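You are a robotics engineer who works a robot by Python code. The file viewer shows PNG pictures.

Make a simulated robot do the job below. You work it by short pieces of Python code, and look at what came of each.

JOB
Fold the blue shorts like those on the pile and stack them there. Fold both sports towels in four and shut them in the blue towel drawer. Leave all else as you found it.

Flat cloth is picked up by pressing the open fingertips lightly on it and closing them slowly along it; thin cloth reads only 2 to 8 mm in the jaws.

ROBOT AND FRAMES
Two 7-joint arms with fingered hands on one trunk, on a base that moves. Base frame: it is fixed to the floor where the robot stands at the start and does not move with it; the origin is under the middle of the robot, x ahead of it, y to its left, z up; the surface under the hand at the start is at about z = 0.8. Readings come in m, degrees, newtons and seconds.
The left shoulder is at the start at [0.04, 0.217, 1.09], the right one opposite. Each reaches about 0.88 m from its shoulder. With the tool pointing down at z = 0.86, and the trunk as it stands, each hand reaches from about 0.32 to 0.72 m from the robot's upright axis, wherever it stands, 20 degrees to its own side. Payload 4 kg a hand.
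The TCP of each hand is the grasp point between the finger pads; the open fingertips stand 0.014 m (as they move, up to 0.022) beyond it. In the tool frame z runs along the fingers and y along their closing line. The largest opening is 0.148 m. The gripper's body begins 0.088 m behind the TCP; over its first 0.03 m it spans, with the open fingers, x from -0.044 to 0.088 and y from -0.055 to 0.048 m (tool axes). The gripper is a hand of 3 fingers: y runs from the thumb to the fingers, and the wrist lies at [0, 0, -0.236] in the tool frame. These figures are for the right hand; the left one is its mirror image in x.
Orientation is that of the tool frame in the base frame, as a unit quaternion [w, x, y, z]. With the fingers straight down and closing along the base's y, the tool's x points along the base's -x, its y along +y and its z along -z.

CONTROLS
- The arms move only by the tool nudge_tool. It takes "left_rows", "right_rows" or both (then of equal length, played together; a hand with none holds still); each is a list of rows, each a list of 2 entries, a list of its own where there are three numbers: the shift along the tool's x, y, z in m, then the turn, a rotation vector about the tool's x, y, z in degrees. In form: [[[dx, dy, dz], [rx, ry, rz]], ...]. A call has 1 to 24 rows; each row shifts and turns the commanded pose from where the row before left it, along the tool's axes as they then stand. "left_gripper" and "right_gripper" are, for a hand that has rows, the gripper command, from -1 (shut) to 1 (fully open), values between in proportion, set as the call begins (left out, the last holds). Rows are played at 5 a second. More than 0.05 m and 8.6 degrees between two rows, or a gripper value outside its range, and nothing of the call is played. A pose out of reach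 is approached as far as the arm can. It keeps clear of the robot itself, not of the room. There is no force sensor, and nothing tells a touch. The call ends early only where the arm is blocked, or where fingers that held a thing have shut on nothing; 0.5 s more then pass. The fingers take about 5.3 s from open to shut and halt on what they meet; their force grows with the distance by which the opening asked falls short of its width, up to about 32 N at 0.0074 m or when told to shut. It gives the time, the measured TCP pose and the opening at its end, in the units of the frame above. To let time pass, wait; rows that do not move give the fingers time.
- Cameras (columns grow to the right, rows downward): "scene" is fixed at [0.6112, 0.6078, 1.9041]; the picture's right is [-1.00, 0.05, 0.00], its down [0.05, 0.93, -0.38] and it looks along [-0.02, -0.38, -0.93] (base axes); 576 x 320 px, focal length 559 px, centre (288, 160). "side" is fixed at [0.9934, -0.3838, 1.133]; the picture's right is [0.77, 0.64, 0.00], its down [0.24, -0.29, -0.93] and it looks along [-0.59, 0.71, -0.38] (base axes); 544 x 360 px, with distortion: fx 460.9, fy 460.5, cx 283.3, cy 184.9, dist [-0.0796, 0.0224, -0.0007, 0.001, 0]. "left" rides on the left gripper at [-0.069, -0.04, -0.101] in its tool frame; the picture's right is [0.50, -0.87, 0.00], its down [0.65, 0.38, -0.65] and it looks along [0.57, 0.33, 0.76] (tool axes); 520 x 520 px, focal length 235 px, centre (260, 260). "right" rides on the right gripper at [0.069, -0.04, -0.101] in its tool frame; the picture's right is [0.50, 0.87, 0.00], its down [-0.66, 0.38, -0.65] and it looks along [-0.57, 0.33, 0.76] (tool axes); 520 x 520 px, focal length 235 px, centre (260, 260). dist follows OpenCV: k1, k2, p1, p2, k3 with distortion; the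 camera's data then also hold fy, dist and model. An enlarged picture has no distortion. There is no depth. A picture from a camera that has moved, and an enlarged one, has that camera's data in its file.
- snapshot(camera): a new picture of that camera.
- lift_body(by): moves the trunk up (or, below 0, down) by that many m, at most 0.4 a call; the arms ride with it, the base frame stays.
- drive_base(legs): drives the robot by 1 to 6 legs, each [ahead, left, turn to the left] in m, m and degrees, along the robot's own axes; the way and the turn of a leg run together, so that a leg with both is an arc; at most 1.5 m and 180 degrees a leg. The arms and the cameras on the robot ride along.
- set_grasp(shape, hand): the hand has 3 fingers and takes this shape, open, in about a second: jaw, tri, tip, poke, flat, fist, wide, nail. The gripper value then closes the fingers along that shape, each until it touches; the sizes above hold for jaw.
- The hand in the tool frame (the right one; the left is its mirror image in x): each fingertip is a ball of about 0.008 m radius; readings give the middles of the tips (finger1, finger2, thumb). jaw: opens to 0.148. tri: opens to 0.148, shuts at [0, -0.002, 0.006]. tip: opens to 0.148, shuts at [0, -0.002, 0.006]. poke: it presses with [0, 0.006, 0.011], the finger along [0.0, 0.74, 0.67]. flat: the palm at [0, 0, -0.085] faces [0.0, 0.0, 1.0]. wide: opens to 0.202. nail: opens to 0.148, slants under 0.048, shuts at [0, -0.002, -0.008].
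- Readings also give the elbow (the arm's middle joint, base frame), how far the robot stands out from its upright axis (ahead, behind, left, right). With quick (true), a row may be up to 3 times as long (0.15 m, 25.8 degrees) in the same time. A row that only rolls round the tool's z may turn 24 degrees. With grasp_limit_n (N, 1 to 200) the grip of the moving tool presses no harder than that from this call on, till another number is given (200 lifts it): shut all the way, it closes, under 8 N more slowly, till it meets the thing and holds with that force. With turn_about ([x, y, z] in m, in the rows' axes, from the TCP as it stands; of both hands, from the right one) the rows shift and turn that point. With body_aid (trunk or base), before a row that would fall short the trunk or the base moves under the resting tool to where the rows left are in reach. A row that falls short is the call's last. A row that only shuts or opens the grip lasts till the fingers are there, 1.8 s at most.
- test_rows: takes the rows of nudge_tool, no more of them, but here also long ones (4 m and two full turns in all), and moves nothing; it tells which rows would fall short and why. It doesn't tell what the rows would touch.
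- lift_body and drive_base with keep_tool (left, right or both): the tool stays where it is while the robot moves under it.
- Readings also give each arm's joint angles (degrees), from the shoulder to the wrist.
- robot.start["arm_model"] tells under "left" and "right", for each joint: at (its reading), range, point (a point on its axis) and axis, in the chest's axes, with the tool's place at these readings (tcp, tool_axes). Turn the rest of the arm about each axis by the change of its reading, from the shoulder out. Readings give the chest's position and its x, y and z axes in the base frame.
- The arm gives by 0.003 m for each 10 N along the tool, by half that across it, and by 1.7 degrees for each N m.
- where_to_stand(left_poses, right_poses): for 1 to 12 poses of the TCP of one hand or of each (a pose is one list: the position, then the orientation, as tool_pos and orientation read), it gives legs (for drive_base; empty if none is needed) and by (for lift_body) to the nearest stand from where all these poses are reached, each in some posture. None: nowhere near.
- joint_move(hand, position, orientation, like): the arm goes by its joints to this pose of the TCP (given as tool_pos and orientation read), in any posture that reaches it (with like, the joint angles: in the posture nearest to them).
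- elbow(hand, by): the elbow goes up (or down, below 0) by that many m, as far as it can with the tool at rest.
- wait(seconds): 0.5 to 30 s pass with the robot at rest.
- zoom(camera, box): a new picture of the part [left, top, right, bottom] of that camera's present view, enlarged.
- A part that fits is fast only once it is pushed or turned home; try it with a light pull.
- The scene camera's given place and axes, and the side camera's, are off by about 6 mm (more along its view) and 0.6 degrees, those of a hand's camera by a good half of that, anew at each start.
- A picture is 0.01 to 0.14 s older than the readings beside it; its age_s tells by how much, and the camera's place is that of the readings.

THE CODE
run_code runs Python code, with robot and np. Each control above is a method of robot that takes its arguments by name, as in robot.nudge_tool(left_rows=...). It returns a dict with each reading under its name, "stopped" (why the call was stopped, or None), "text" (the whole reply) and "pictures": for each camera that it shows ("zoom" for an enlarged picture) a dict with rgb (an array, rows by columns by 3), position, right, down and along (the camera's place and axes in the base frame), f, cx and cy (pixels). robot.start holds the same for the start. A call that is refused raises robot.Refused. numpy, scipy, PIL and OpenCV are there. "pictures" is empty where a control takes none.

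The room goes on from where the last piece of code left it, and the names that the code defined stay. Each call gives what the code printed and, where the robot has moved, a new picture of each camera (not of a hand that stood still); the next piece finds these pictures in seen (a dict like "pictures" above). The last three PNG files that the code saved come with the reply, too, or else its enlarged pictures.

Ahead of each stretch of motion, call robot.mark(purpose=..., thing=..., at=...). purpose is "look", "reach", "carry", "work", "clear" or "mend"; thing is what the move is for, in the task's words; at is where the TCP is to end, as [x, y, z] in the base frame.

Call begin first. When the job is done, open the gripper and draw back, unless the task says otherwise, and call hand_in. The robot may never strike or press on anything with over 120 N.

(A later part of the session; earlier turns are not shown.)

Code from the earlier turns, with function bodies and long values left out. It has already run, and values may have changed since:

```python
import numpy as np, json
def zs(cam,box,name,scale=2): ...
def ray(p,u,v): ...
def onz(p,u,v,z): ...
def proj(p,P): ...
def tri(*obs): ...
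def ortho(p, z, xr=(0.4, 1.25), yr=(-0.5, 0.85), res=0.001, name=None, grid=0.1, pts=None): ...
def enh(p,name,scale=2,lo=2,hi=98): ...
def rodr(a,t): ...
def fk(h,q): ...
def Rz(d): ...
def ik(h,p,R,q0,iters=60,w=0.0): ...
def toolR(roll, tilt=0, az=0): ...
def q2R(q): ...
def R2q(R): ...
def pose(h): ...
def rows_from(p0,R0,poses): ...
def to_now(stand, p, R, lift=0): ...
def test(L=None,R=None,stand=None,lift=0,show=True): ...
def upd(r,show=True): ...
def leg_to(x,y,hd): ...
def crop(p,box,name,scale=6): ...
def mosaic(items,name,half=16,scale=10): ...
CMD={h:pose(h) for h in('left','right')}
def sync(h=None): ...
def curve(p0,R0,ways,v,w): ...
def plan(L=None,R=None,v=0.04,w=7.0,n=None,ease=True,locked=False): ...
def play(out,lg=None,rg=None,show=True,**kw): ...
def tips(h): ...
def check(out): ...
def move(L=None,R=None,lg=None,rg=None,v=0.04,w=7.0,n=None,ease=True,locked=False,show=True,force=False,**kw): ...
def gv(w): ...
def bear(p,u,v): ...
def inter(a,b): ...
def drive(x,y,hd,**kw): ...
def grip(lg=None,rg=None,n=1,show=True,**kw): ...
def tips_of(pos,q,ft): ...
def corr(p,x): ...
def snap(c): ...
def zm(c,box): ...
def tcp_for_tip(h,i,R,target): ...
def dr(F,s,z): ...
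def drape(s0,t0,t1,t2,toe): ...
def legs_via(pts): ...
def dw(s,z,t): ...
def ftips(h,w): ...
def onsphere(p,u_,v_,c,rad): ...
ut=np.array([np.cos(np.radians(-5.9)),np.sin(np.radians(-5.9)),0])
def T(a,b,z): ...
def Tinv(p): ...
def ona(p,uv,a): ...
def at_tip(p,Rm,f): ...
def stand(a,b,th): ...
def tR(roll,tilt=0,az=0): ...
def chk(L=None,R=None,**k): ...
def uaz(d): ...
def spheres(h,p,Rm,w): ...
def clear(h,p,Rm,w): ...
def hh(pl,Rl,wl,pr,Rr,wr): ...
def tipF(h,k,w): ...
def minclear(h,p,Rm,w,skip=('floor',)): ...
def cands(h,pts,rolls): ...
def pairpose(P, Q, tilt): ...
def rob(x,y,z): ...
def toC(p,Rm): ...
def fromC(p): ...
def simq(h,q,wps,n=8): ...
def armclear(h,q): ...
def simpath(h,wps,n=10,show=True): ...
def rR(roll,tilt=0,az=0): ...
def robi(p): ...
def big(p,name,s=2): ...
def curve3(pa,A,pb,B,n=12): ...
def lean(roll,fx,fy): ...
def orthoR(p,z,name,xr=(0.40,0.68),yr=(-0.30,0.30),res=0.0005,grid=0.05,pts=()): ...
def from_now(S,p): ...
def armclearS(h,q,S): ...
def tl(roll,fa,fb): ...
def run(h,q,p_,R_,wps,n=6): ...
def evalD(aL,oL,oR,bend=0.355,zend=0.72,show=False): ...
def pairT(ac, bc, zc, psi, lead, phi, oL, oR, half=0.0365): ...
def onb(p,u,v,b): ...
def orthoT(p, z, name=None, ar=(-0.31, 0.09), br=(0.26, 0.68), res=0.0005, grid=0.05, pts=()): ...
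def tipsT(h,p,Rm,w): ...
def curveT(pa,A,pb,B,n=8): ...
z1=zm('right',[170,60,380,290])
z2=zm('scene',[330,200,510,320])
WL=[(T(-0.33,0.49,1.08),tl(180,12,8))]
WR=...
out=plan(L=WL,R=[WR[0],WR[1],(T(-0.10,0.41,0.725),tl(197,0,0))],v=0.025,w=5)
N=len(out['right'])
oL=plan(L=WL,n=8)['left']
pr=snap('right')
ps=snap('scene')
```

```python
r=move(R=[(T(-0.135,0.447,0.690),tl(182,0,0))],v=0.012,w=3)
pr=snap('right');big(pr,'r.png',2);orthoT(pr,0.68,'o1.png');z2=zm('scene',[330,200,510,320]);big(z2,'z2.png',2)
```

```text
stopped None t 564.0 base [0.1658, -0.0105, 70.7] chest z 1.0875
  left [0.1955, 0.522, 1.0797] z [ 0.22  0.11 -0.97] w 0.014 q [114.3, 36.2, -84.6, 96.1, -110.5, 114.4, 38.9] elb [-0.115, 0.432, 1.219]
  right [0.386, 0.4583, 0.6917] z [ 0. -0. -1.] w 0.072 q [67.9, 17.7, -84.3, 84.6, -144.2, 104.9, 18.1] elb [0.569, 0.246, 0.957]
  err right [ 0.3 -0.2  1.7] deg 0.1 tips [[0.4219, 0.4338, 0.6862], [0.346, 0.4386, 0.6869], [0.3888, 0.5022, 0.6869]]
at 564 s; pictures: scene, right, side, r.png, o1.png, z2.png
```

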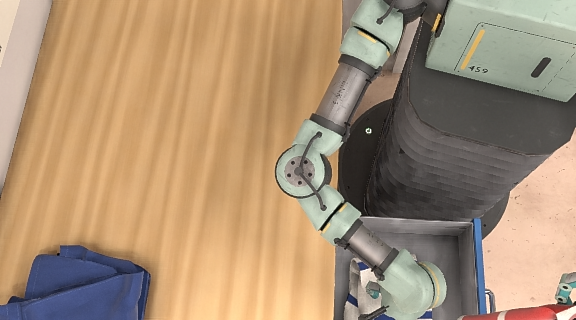

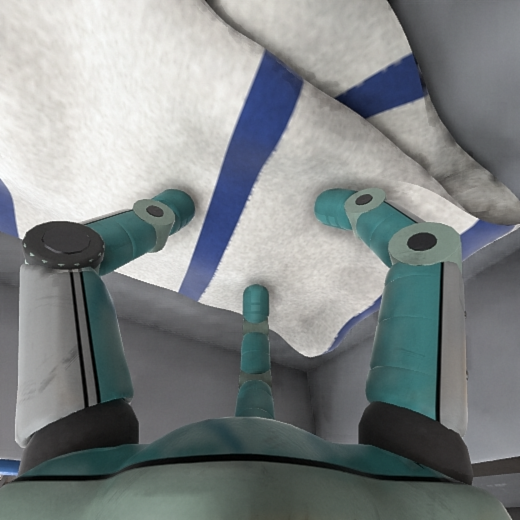

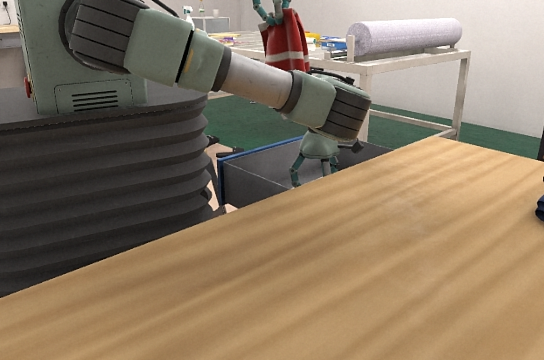

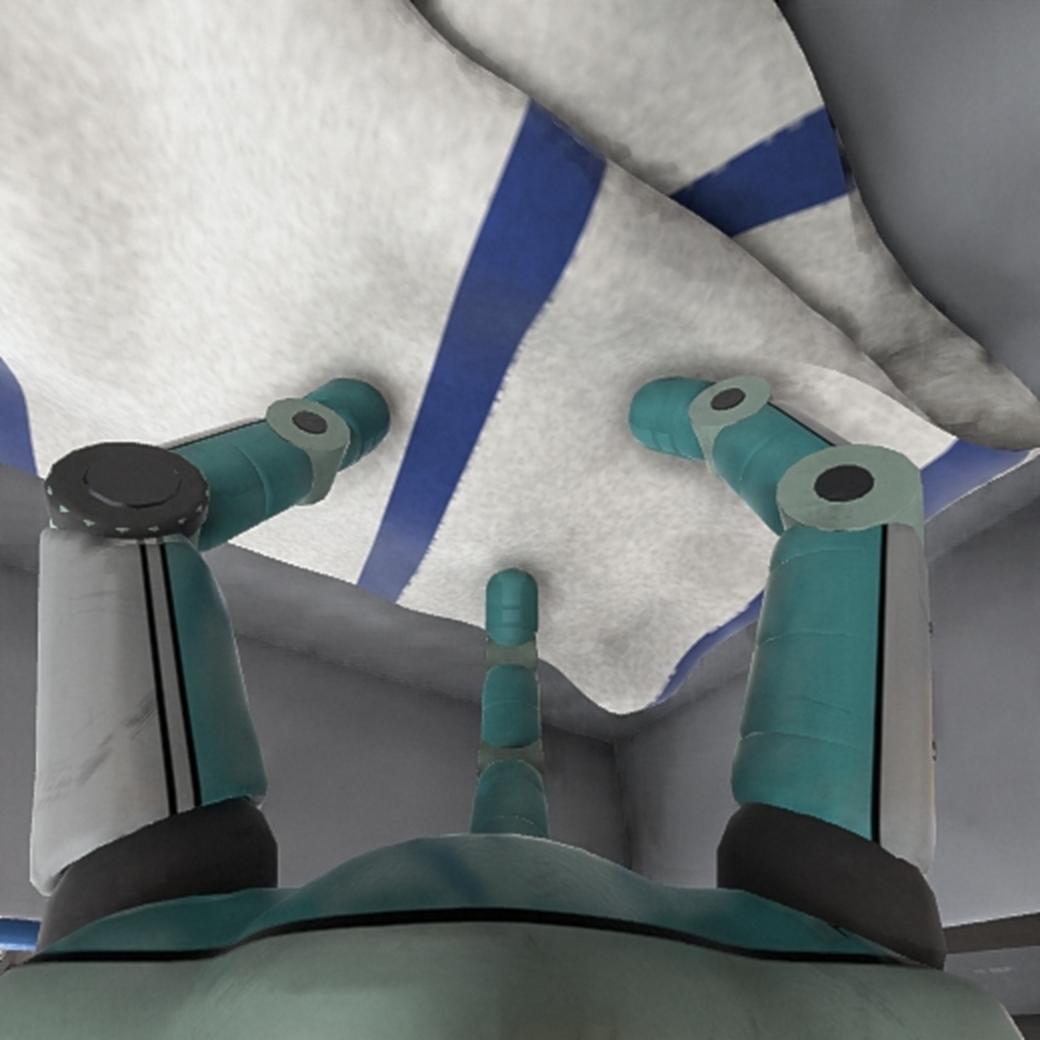

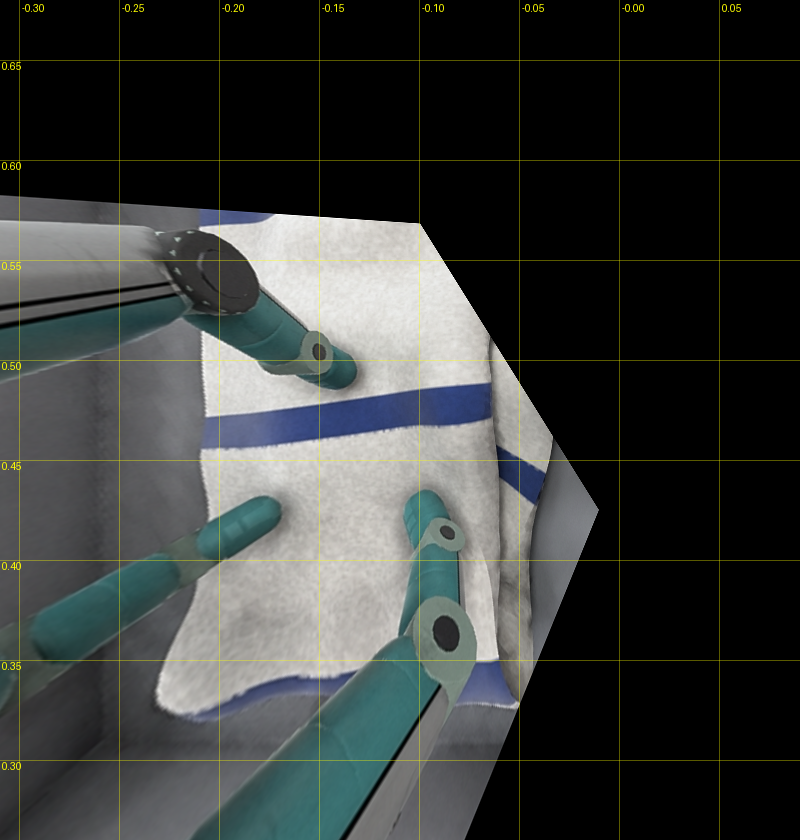

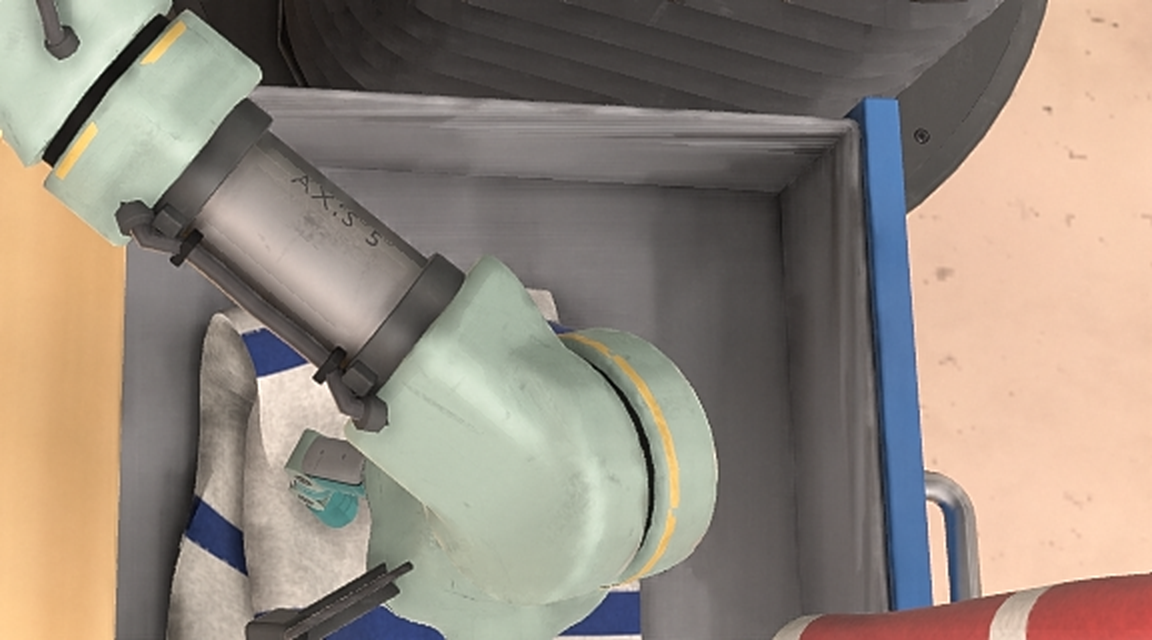

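```python
pr_a=pr
robot.mark(purpose='mend',thing='white sports towel',at=T(-0.13,0.36,0.728).tolist())
W=[(T(-0.135,0.44,0.718),tl(182,0,0)),(T(-0.133,0.40,0.733),tl(181,0,0)),(T(-0.13,0.358,0.728),tl(180,0,0))]
simpath('right',W,show=False);print([minclear('right',*w,0.071) for w in W])
r=move(R=W,v=0.022)
pr=snap('right');big(pr,'r.png',2);orthoT(pr,0.69,'o1.png');z2=zm('scene',[330,200,510,320]);big(z2,'z2.png',2)
```

```text
[0.045, 0.05, 0.035]
stopped None t 566.0 base [0.1658, -0.0105, 70.7] chest z 1.0866
  left [0.1957, 0.5223, 1.0795] z [ 0.22  0.11 -0.97] w 0.014 q [114.4, 36.2, -84.6, 96.0, -110.5, 114.5, 38.8] elb [-0.115, 0.432, 1.219]
  right [0.3818, 0.3694, 0.7284] z [ 0. -0. -1.] w 0.0709 q [67.9, 26.6, -83.8, 110.2, -147.7, 113.9, 31.1] elb [0.615, 0.213, 0.962]
  err right [ 0.3 -0.1  0.4] deg 0.1 tips [[0.4169, 0.3437, 0.7229], [0.3415, 0.3514, 0.7225], [0.386, 0.4129, 0.7227]]
at 566 s; pictures: scene, right, side, r.png, o1.png, z2.png
```

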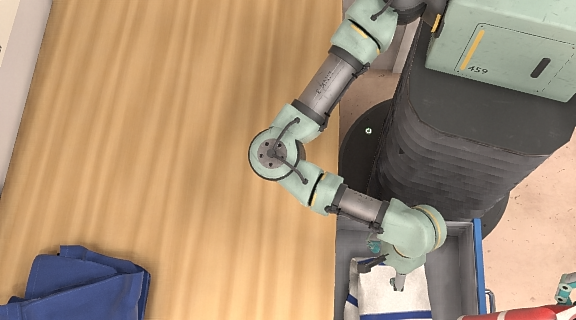

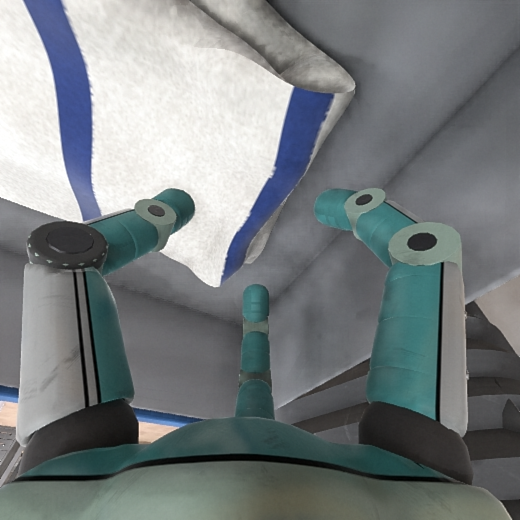

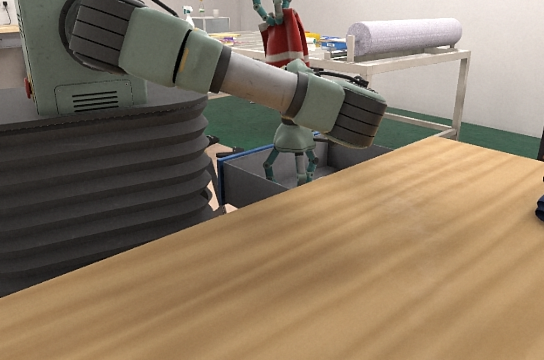

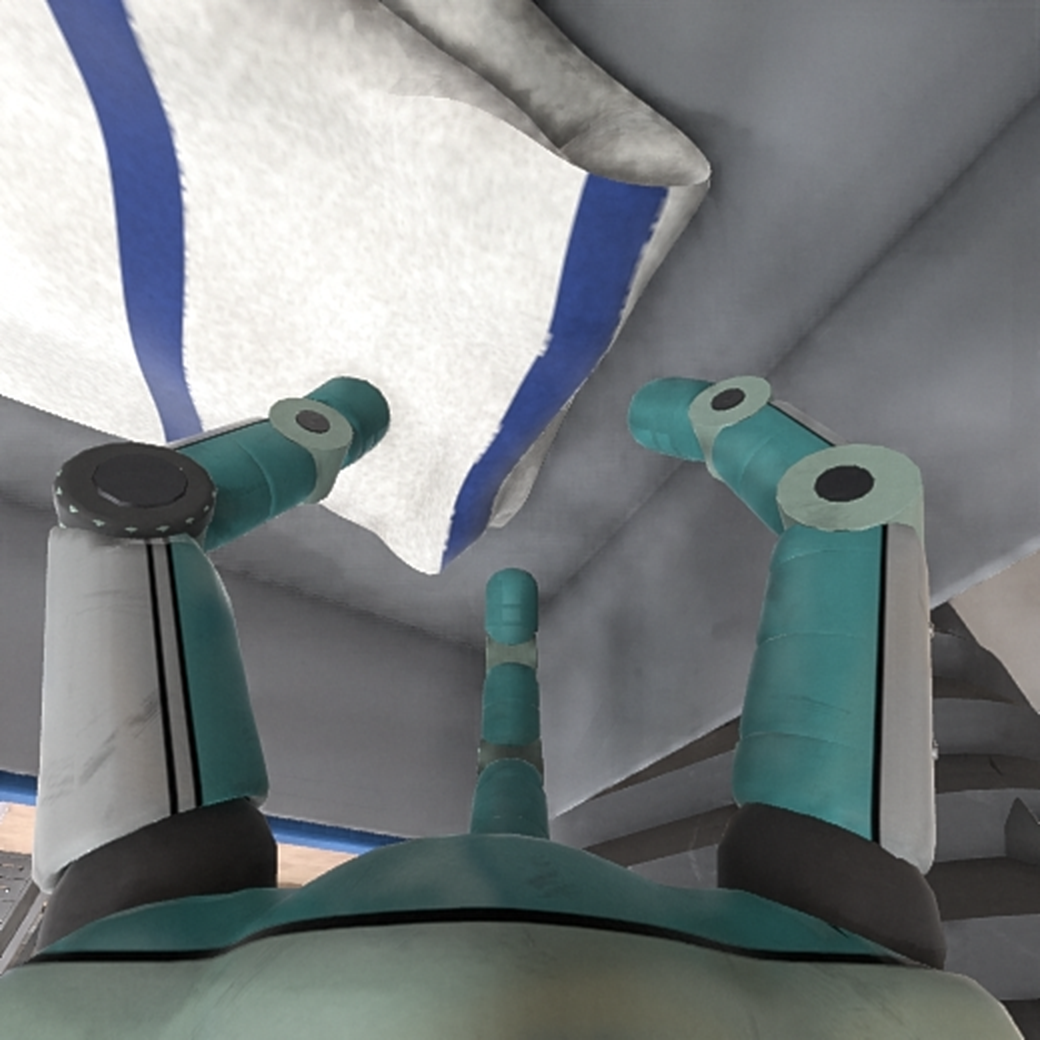

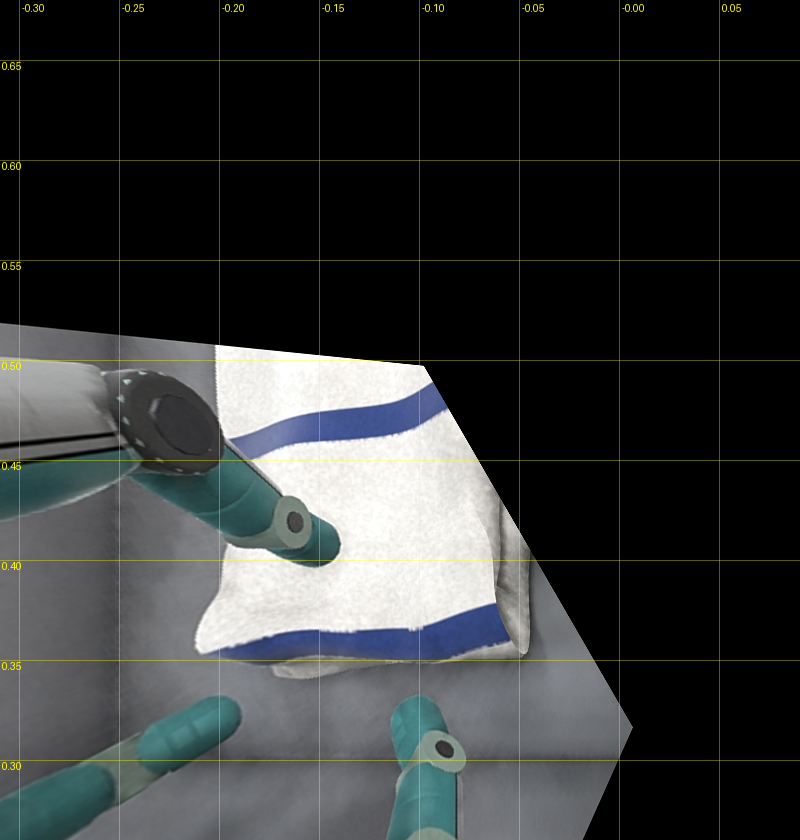

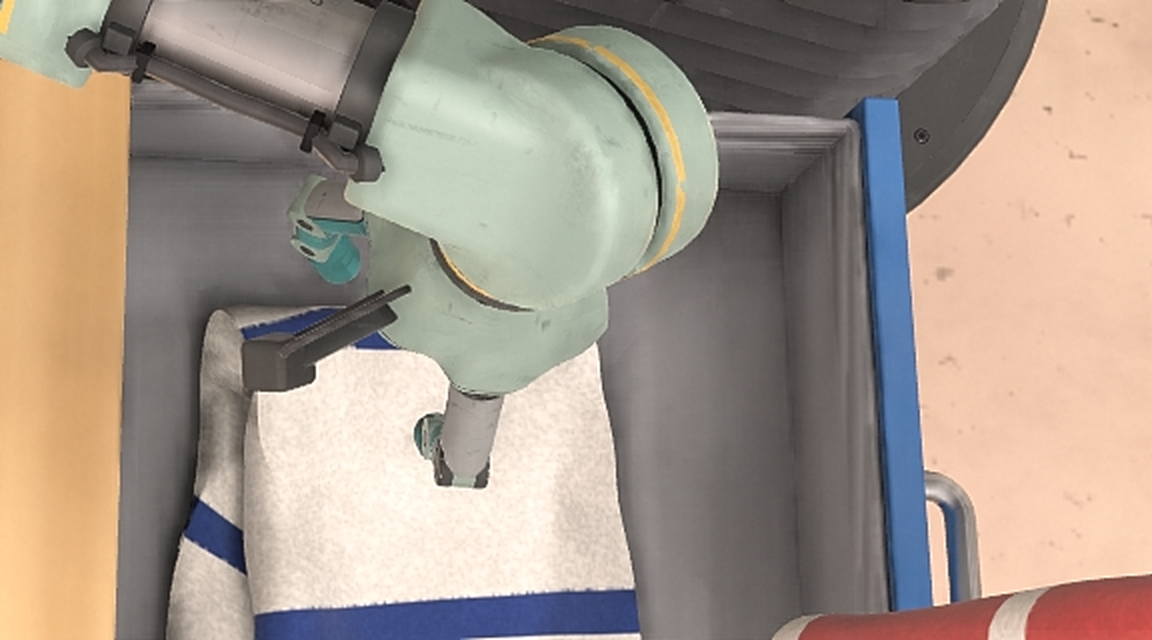

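```python
X,e=tri((z2,218/2,312/2),(pr,708/2,178/2));print('fold corner',Tinv(X).round(3),np.round(e,4))
X,e=tri((pr_a,618/2,713/2),(pr,432/2,573/2));print('open corner',Tinv(X).round(3),np.round(e,4))
for uv in [(500,526),(530,490),(575,395),(620,330),(665,255)]:
    print(uv,[Tinv(onz(pr,uv[0]/2,uv[1]/2,z)).round(3).tolist() for z in (0.672,0.68,0.69)])
for uv in [(260,307),(320,307)]:
    print(uv,[Tinv(onz(z2,uv[0]/2,uv[1]/2,z)).round(3).tolist() for z in (0.672,0.68,0.69)])
Rn=tl(180,0,8)
W=[(T(-0.134,0.351,0.704),Rn),(T(-0.121,0.351,0.6857),Rn),(T(-0.121,0.373,0.6887),Rn)]
simpath('right',W)
for w in W[:2]: print(clear('right',*w,0.062),tipsT('right',*w,0.062))
print(tipsT('right',*W[2],0.014))
```

```text
fold corner [-0.047  0.346  0.671] [0.0008 0.0008]
open corner [-0.201  0.359  0.7  ] [0.0006 0.0006]
(500, 526) [[-0.186, 0.336, 0.672], [-0.18, 0.339, 0.68], [-0.172, 0.343, 0.69]]
(530, 490) [[-0.162, 0.335, 0.672], [-0.157, 0.338, 0.68], [-0.151, 0.342, 0.69]]
(575, 395) [[-0.117, 0.343, 0.672], [-0.114, 0.345, 0.68], [-0.111, 0.349, 0.69]]
(620, 330) [[-0.091, 0.343, 0.672], [-0.089, 0.346, 0.68], [-0.087, 0.349, 0.69]]
(665, 255) [[-0.067, 0.345, 0.672], [-0.066, 0.347, 0.68], [-0.066, 0.351, 0.69]]
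(260, 307) [[-0.064, 0.342, 0.672], [-0.064, 0.344, 0.68], [-0.063, 0.347, 0.69]]
(320, 307) [[-0.089, 0.341, 0.672], [-0.088, 0.343, 0.68], [-0.087, 0.345, 0.69]]
   right [63.0, 28.0, -86.0, 116.0, -158.0, 110.0, 37.0] 0.0002 elbow [0.124, 0.211, 0.938]
   right [61.0, 30.0, -86.0, 114.0, -158.0, 107.0, 36.0] 0.0 elbow [0.132, 0.199, 0.929]
   right [62.0, 28.0, -85.0, 110.0, -156.0, 106.0, 34.0] 0.0001 elbow [0.125, 0.207, 0.933]
  min clear {'table': 0.061, 'front': 0.158, 'near': 0.097, 'far': 0.285, 'wall': 0.619}
{'table': '0.039 cam', 'front': '0.085 kn', 'near': '0.020 palm', 'far': '0.232 kn', 'floor': '0.022 tip'} [[-0.134, 0.3905, 0.7035], [-0.1002, 0.3325, 0.6953], [-0.1678, 0.3325, 0.6953]]
{'table': '0.024 cam', 'front': '0.098 kn', 'near': '0.011 palm', 'far': '0.232 kn', 'floor': '0.004 tip'} [[-0.121, 0.3905, 0.6852], [-0.0872, 0.3325, 0.677], [-0.1548, 0.3325, 0.677]]
[[-0.121, 0.3887, 0.6848], [-0.108, 0.3664, 0.6817], [-0.134, 0.3664, 0.6817]]
at 566 s; pictures: none, as the robot has not moved
```

```python
robot.mark(purpose='mend',thing='white sports towel',at=W[1][0].tolist())
r=move(R=W[:2],rg=gv(0.062),v=0.01,w=2.5)
pr=snap('right');big(pr,'r.png',2)
```

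```text
stopped None t 567.7 base [0.1658, -0.0105, 70.7] chest z 1.087
  left [0.1957, 0.5219, 1.0797] z [ 0.22  0.11 -0.97] w 0.014 q [114.4, 36.2, -84.6, 96.1, -110.5, 114.4, 38.8] elb [-0.115, 0.432, 1.219]
  right [0.3901, 0.3613, 0.6866] z [ 0.01  0.14 -0.99] w 0.0608 q [66.1, 30.3, -92.0, 115.4, -153.8, 100.9, 42.4] elb [0.631, 0.192, 0.953]
  err right [ 0.4 -0.3  0.9] deg 0.3 tips [[0.4215, 0.3412, 0.6781], [0.3547, 0.3468, 0.6784], [0.3941, 0.3998, 0.6865]]
at 568 s; pictures: scene, right, side, r.png
```

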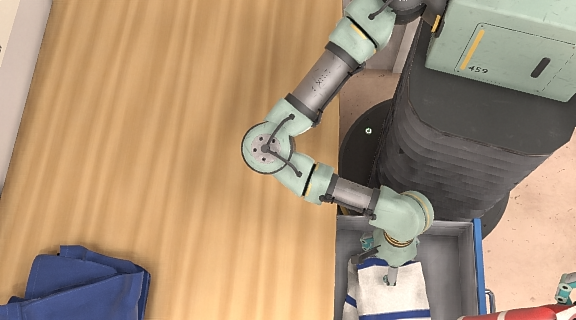

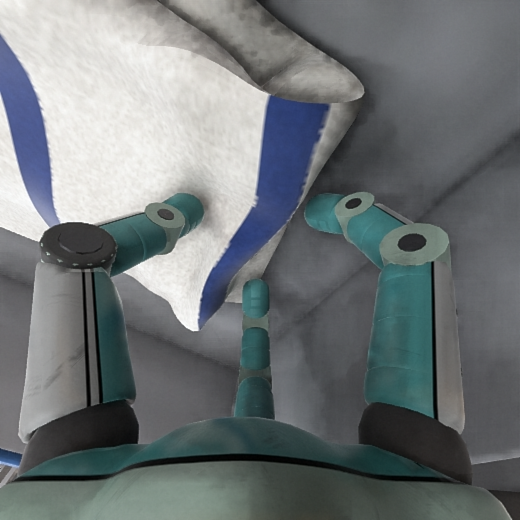

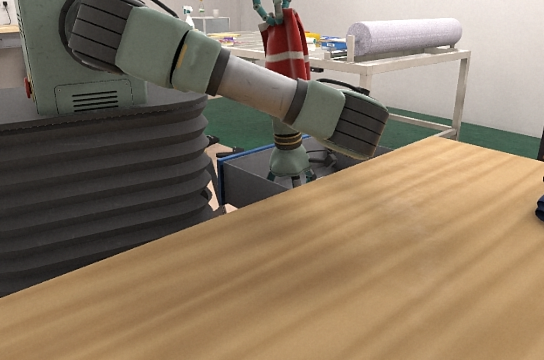

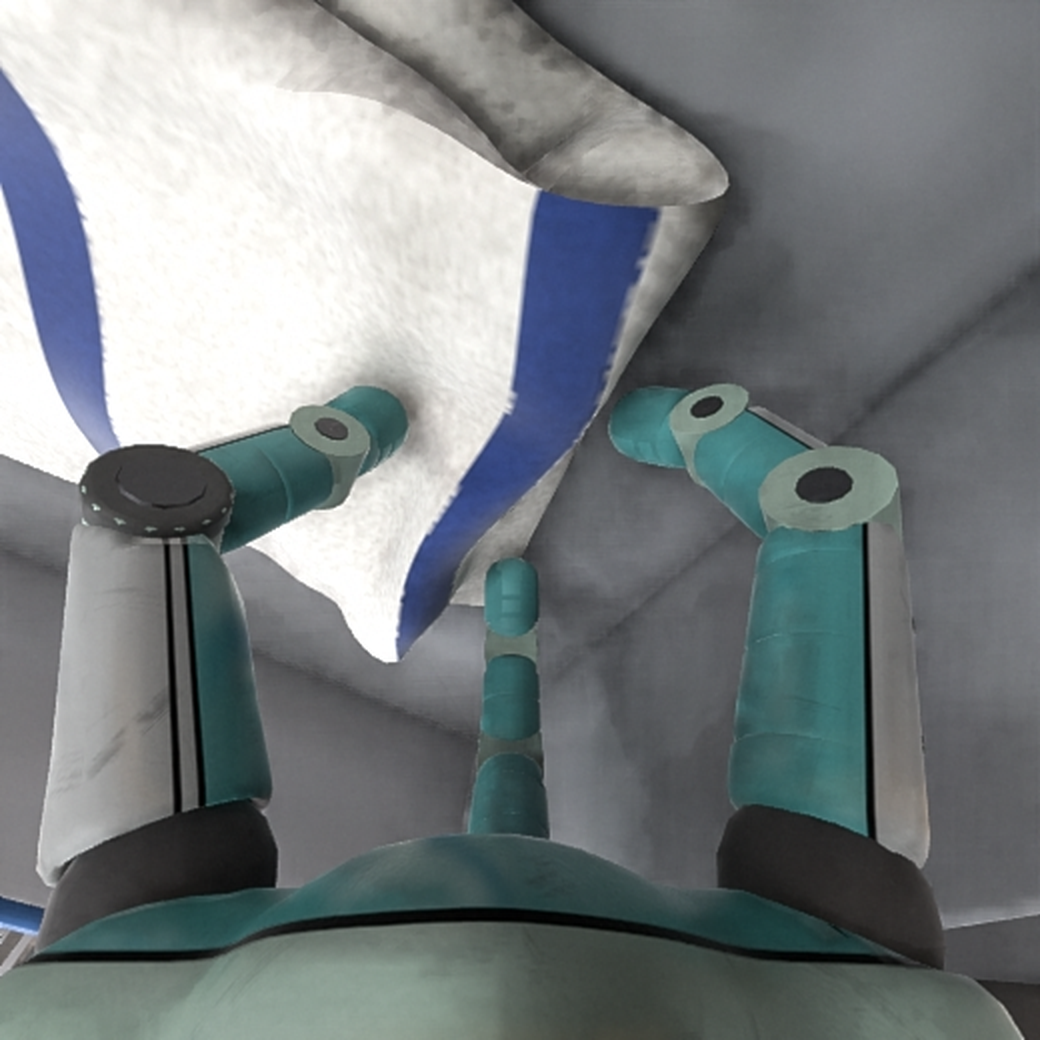

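```python
robot.mark(purpose='mend',thing='white sports towel',at=W[2][0].tolist())
out=plan(R=[W[2]],n=9,ease=False);out['right']+= [out['right'][-1]]*3
r=play(out,rg=-0.97,grasp_limit_n=20)
pr=snap('right');big(pr,'r.png',2)
```

```text
stopped None t 570.1 base [0.1658, -0.0105, 70.7] chest z 1.087
  left [0.1957, 0.522, 1.0796] z [ 0.22  0.11 -0.97] w 0.014 q [114.4, 36.2, -84.6, 96.1, -110.5, 114.4, 38.8] elb [-0.115, 0.432, 1.219]
  right [0.3923, 0.3832, 0.6902] z [ 0.01  0.14 -0.99] w 0.013 q [67.1, 28.9, -91.0, 111.0, -151.6, 100.0, 39.8] elb [0.625, 0.2, 0.957]
  err right [ 0.3 -0.3  1.5] deg 0.2 tips [[0.4024, 0.3738, 0.683], [0.3786, 0.3765, 0.6851], [0.3931, 0.3947, 0.6875]]
at 570 s; pictures: scene, right, side, r.png
```

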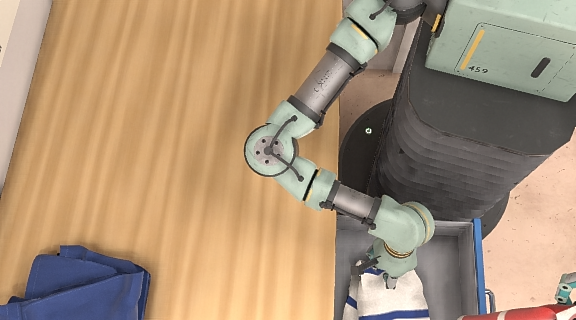

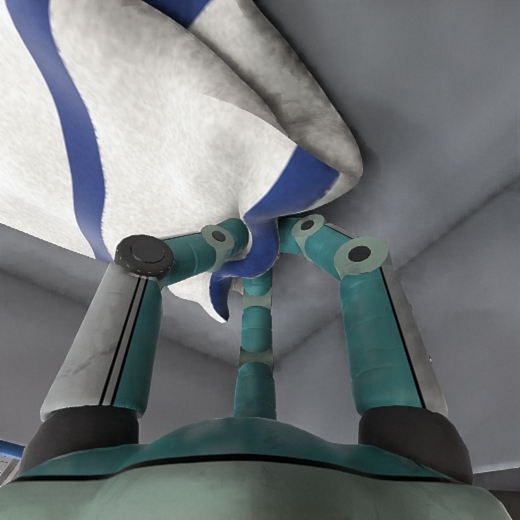

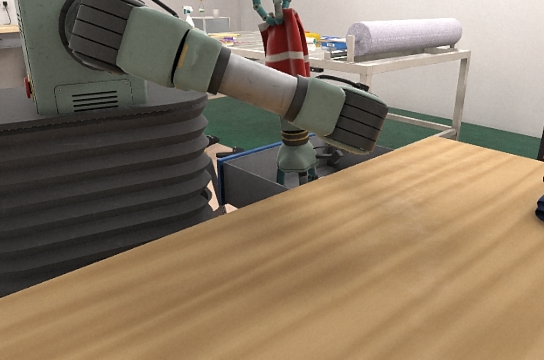

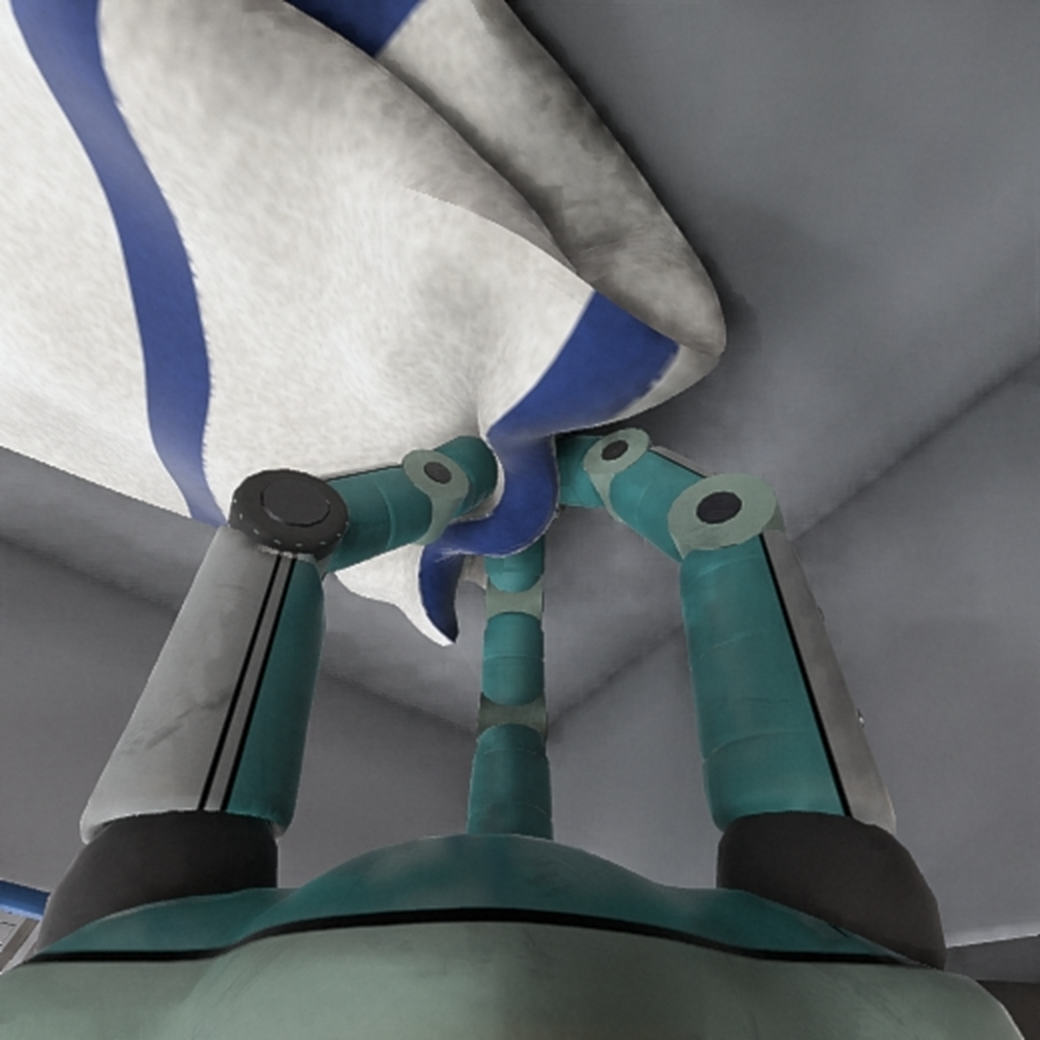

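```python
W=[(T(-0.121,0.385,0.75),tl(180,0,8)),(T(-0.121,0.43,0.85),tl(180,0,10)),(T(-0.12,0.50,0.96),tl(180,0,15)),(T(-0.118,0.55,1.04),tl(180,0,22))]
W2=[(T(-0.112,0.63,1.055),tl(180,0,34)),(T(-0.11,0.695,1.03),tl(180,0,42)),(T(-0.11,0.695,0.952),tl(180,0,38)),(T(-0.11,0.645,0.915),tl(180,0,33)),(T(-0.11,0.588,0.862),tl(180,0,28)),(T(-0.11,0.535,0.812),tl(180,0,25)),(T(-0.11,0.485,0.77),tl(180,0,23)),(T(-0.11,0.445,0.745),tl(180,0,22)),(T(-0.11,0.41,0.732),tl(180,0,20)),(T(-0.11,0.40,0.72),tl(180,0,20))]
print(simpath('right',W+W2))
print([round(minclear('right',*w,0.014),3) for w in W+W2])
print([hh(*CMD['left'],0.014,*w,0.014)[0] for w in W+W2])
```

```text
right [74.0, 28.0, -89.0, 112.0, -146.0, 105.0, 37.0] 0.0001 elbow [0.13, 0.23, 0.994]
   right [85.0, 26.0, -84.0, 106.0, -138.0, 110.0, 30.0] 0.0003 elbow [0.121, 0.251, 1.061]
   right [97.0, 21.0, -82.0, 90.0, -133.0, 113.0, 19.0] 0.0 elbow [0.093, 0.266, 1.134]
   right [104.0, 17.0, -81.0, 78.0, -132.0, 111.0, 12.0] 0.0 elbow [0.068, 0.27, 1.178]
   right [101.0, 13.0, -78.0, 67.0, -138.0, 98.0, 11.0] 0.0 elbow [0.045, 0.283, 1.164]
   right [96.0, 8.0, -75.0, 55.0, -142.0, 84.0, 11.0] 0.0 elbow [0.016, 0.299, 1.131]
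   right [89.0, 7.0, -76.0, 54.0, -143.0, 81.0, 11.0] 0.0001 elbow [0.012, 0.303, 1.091]
   right [87.0, 13.0, -79.0, 68.0, -144.0, 88.0, 17.0] 0.0003 elbow [0.049, 0.29, 1.075]
   right [83.0, 18.0, -82.0, 82.0, -146.0, 92.0, 23.0] 0.0002 elbow [0.08, 0.274, 1.049]
   right [79.0, 23.0, -84.0, 93.0, -149.0, 94.0, 30.0] 0.0002 elbow [0.104, 0.256, 1.021]
   right [74.0, 27.0, -86.0, 102.0, -154.0, 95.0, 36.0] 0.0002 elbow [0.122, 0.237, 0.997]
   right [71.0, 29.0, -88.0, 110.0, -157.0, 96.0, 40.0] 0.0001 elbow [0.134, 0.222, 0.981]
   right [70.0, 31.0, -90.0, 115.0, -159.0, 98.0, 43.0] 0.0001 elbow [0.143, 0.212, 0.974]
   right [68.0, 32.0, -91.0, 116.0, -161.0, 98.0, 44.0] 0.0001 elbow [0.145, 0.207, 0.966]
  min clear {'table': 0.091, 'front': 0.164, 'near': 0.112, 'far': 0.275, 'wall': 0.624}
0.091
[0.056, 0.101, 0.177, 0.245, 0.256, 0.232, 0.162, 0.13, 0.095, 0.065, 0.058, 0.049, 0.038, 0.029]
[0.177, 0.124, 0.122, 0.122, 0.142, 0.143, 0.138, 0.126, 0.124, 0.141, 0.169, 0.194, 0.212, 0.224]
at 570 s; pictures: none, as the robot has not moved
```

```python
robot.mark(purpose='mend',thing='white sports towel',at=W[-1][0].tolist())
r=move(R=W,v=0.024,w=4)
pr=snap('right');big(pr,'r.png',2);pd=snap('side')
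uv=proj(pd,T(-0.16,0.55,0.92));z3=zm('side',[int(uv[0])-90,max(0,int(uv[1])-65),int(uv[0])+105,int(uv[1])+65]);big(z3,'z3.png',2)
pl=snap('left');big(pl,'l.png',2)
```

```text
stopped None t 574.9 base [0.1658, -0.0105, 70.7] chest z 1.0865
  left [0.1955, 0.5222, 1.0796] z [ 0.22  0.11 -0.97] w 0.014 q [114.5, 36.2, -84.6, 96.1, -110.5, 114.5, 38.9] elb [-0.115, 0.432, 1.219]
  right [0.4142, 0.5586, 1.04] z [ 0.04  0.38 -0.93] w 0.0122 q [104.3, 17.7, -80.4, 80.0, -132.4, 111.5, 12.8] elb [0.573, 0.257, 1.18]
  err right [ 1.  -0.6  0. ] deg 0.2 tips [[0.4246, 0.551, 1.0318], [0.4039, 0.5545, 1.0339], [0.4159, 0.571, 1.0405]]
at 576 s; pictures: scene, right, side, r.png, z3.png, l.png
```

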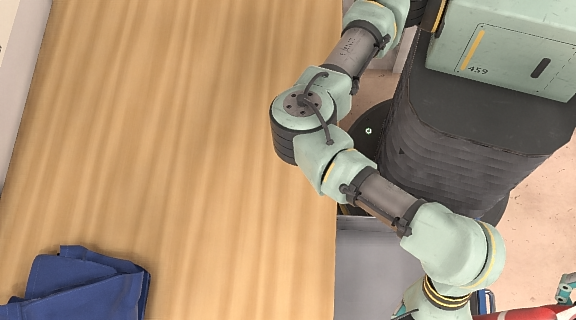

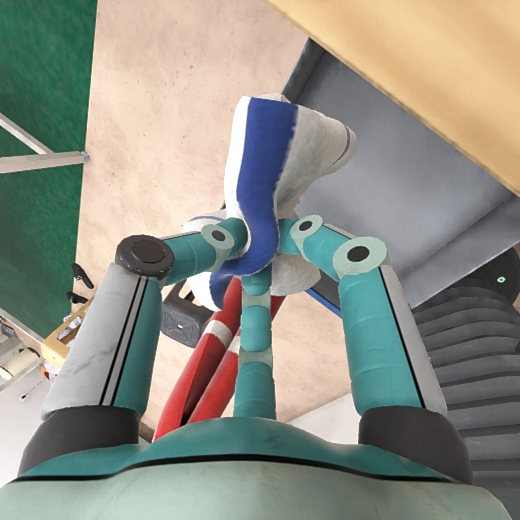

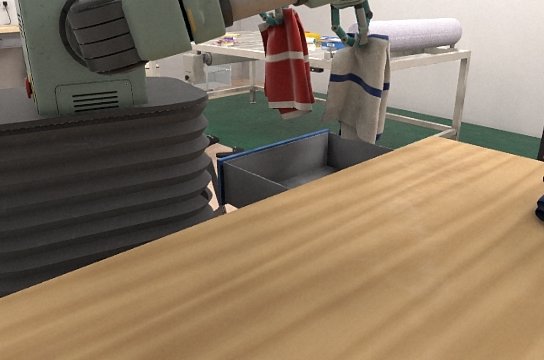

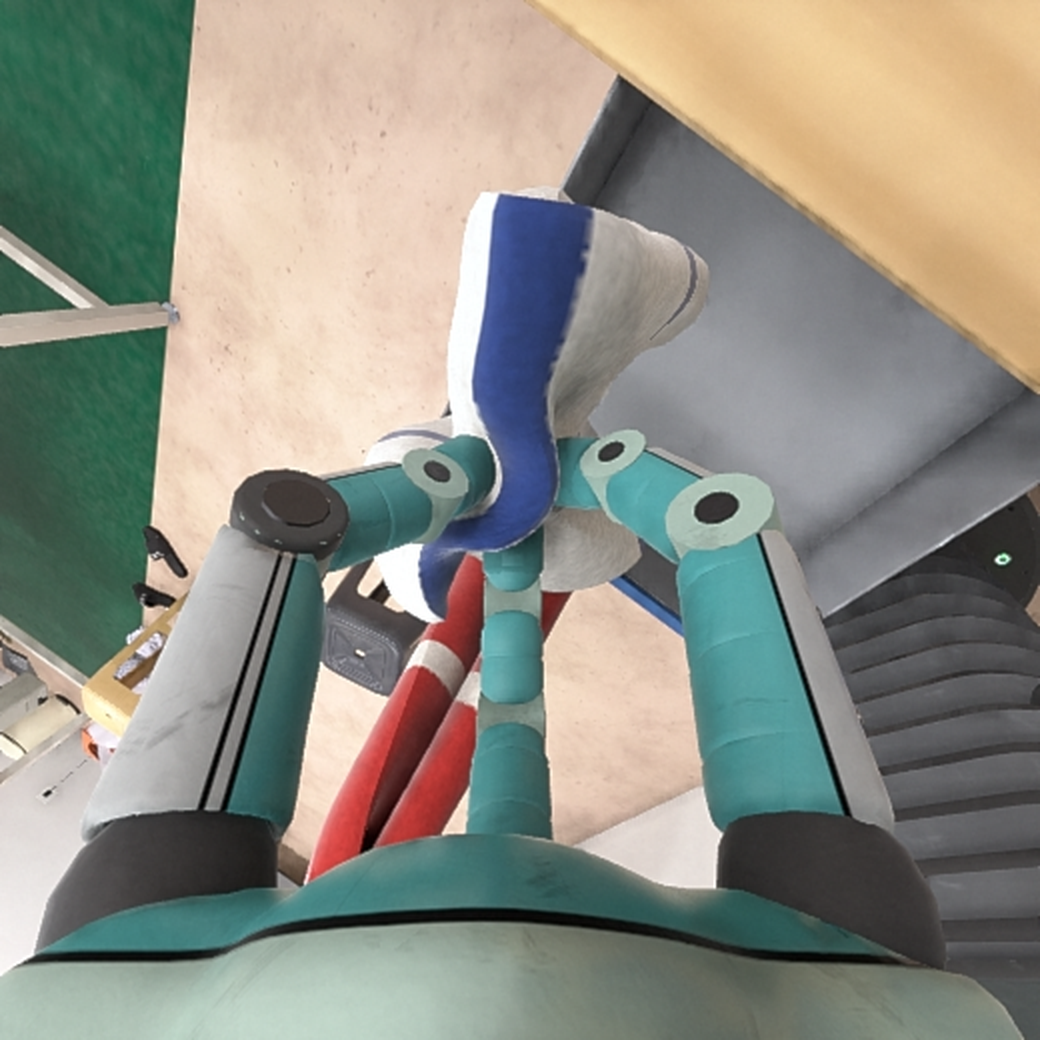

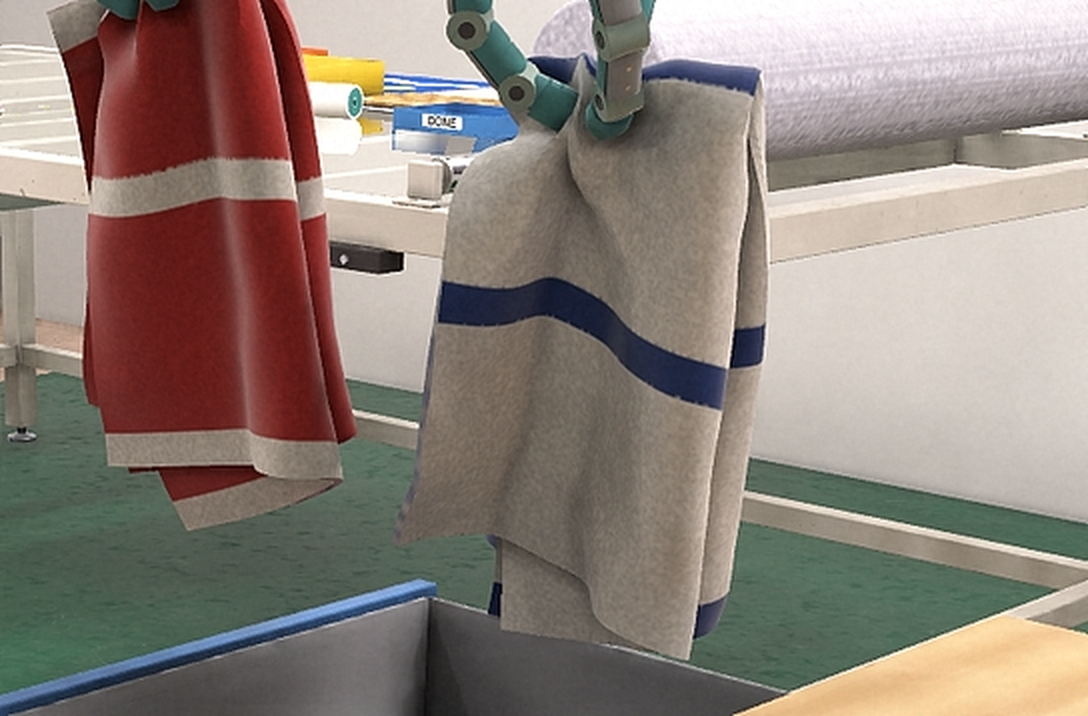

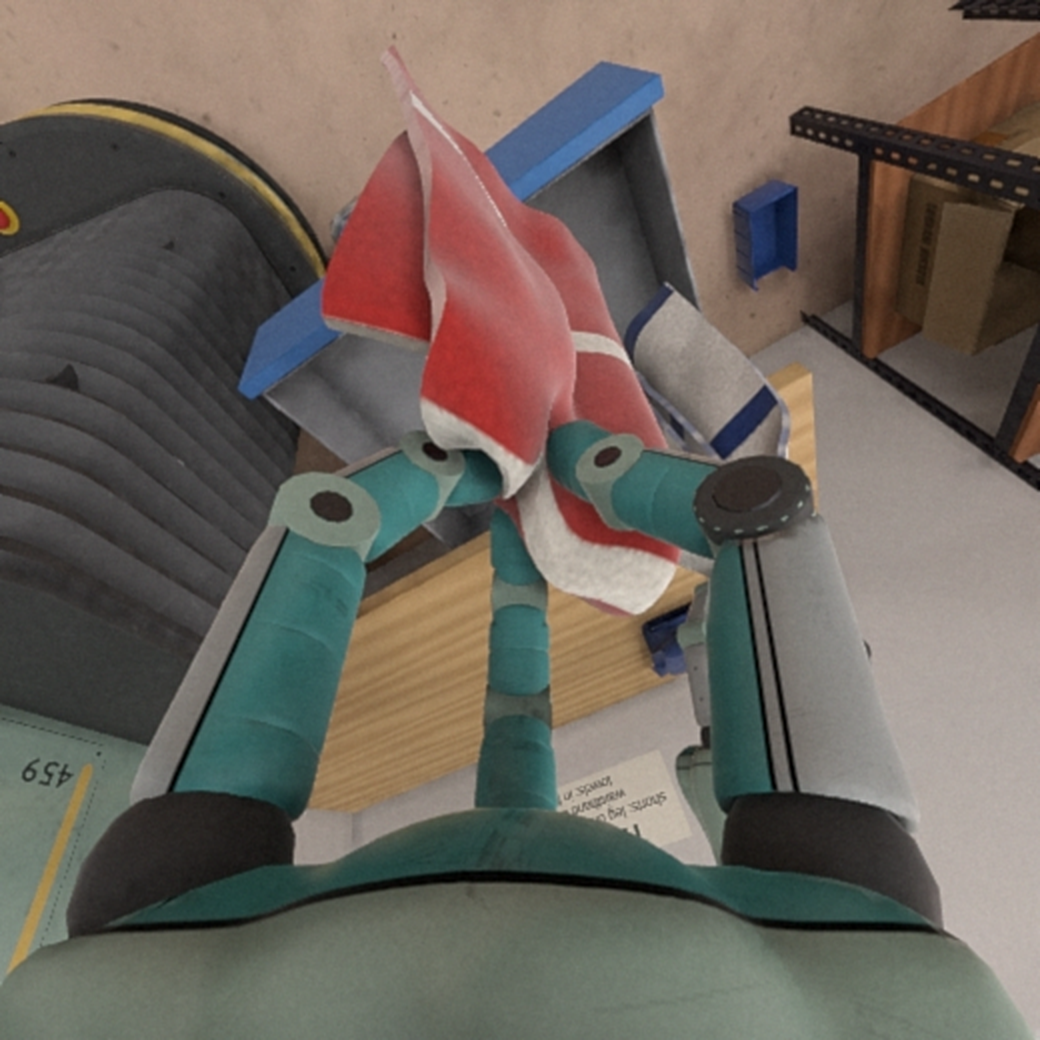

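```python
def ona(p,u,v,a):
    o,d=ray(p,u,v);t=(a-Tinv(o)[0])/(d@ut);return Tinv(o+t*d).round(3)
for nm,uv,As in [('low outer open',(395,545),(-0.2,-0.18,-0.16)),('low inner open',(502,630),(-0.2,-0.18,-0.16)),('low fold',(690,658),(-0.06,-0.045,-0.03)),('top fold',(722,615),(-0.06,-0.045,-0.03)),('top inner open',(490,612),(-0.2,-0.18)),('bulge',(470,165),(-0.2,-0.18,-0.16)),('foldtop',(760,70),(-0.05,-0.04))]:
    print(nm,[ona(z3,uv[0]/2,uv[1]/2,a).tolist() for a in As])
z5=zm('left',[290,120,420,250]);big(z5,'z5.png',2)
z6=zm('right',[160,70,380,330]);big(z6,'z6.png',2)
```

```text
low outer open [[-0.2, 0.528, 0.833], [-0.18, 0.505, 0.841], [-0.16, 0.482, 0.849]]
low inner open [[-0.2, 0.611, 0.775], [-0.18, 0.586, 0.784], [-0.16, 0.561, 0.794]]
low fold [[-0.06, 0.57, 0.801], [-0.045, 0.548, 0.809], [-0.03, 0.526, 0.817]]
top fold [[-0.06, 0.592, 0.816], [-0.045, 0.569, 0.824], [-0.03, 0.547, 0.831]]
top inner open [[-0.2, 0.601, 0.786], [-0.18, 0.576, 0.795]]
bulge [[-0.2, 0.57, 1.002], [-0.18, 0.546, 1.005], [-0.16, 0.522, 1.009]]
foldtop [[-0.05, 0.569, 1.051], [-0.04, 0.555, 1.053]]
at 578 s; pictures: z5.png, z6.png
```

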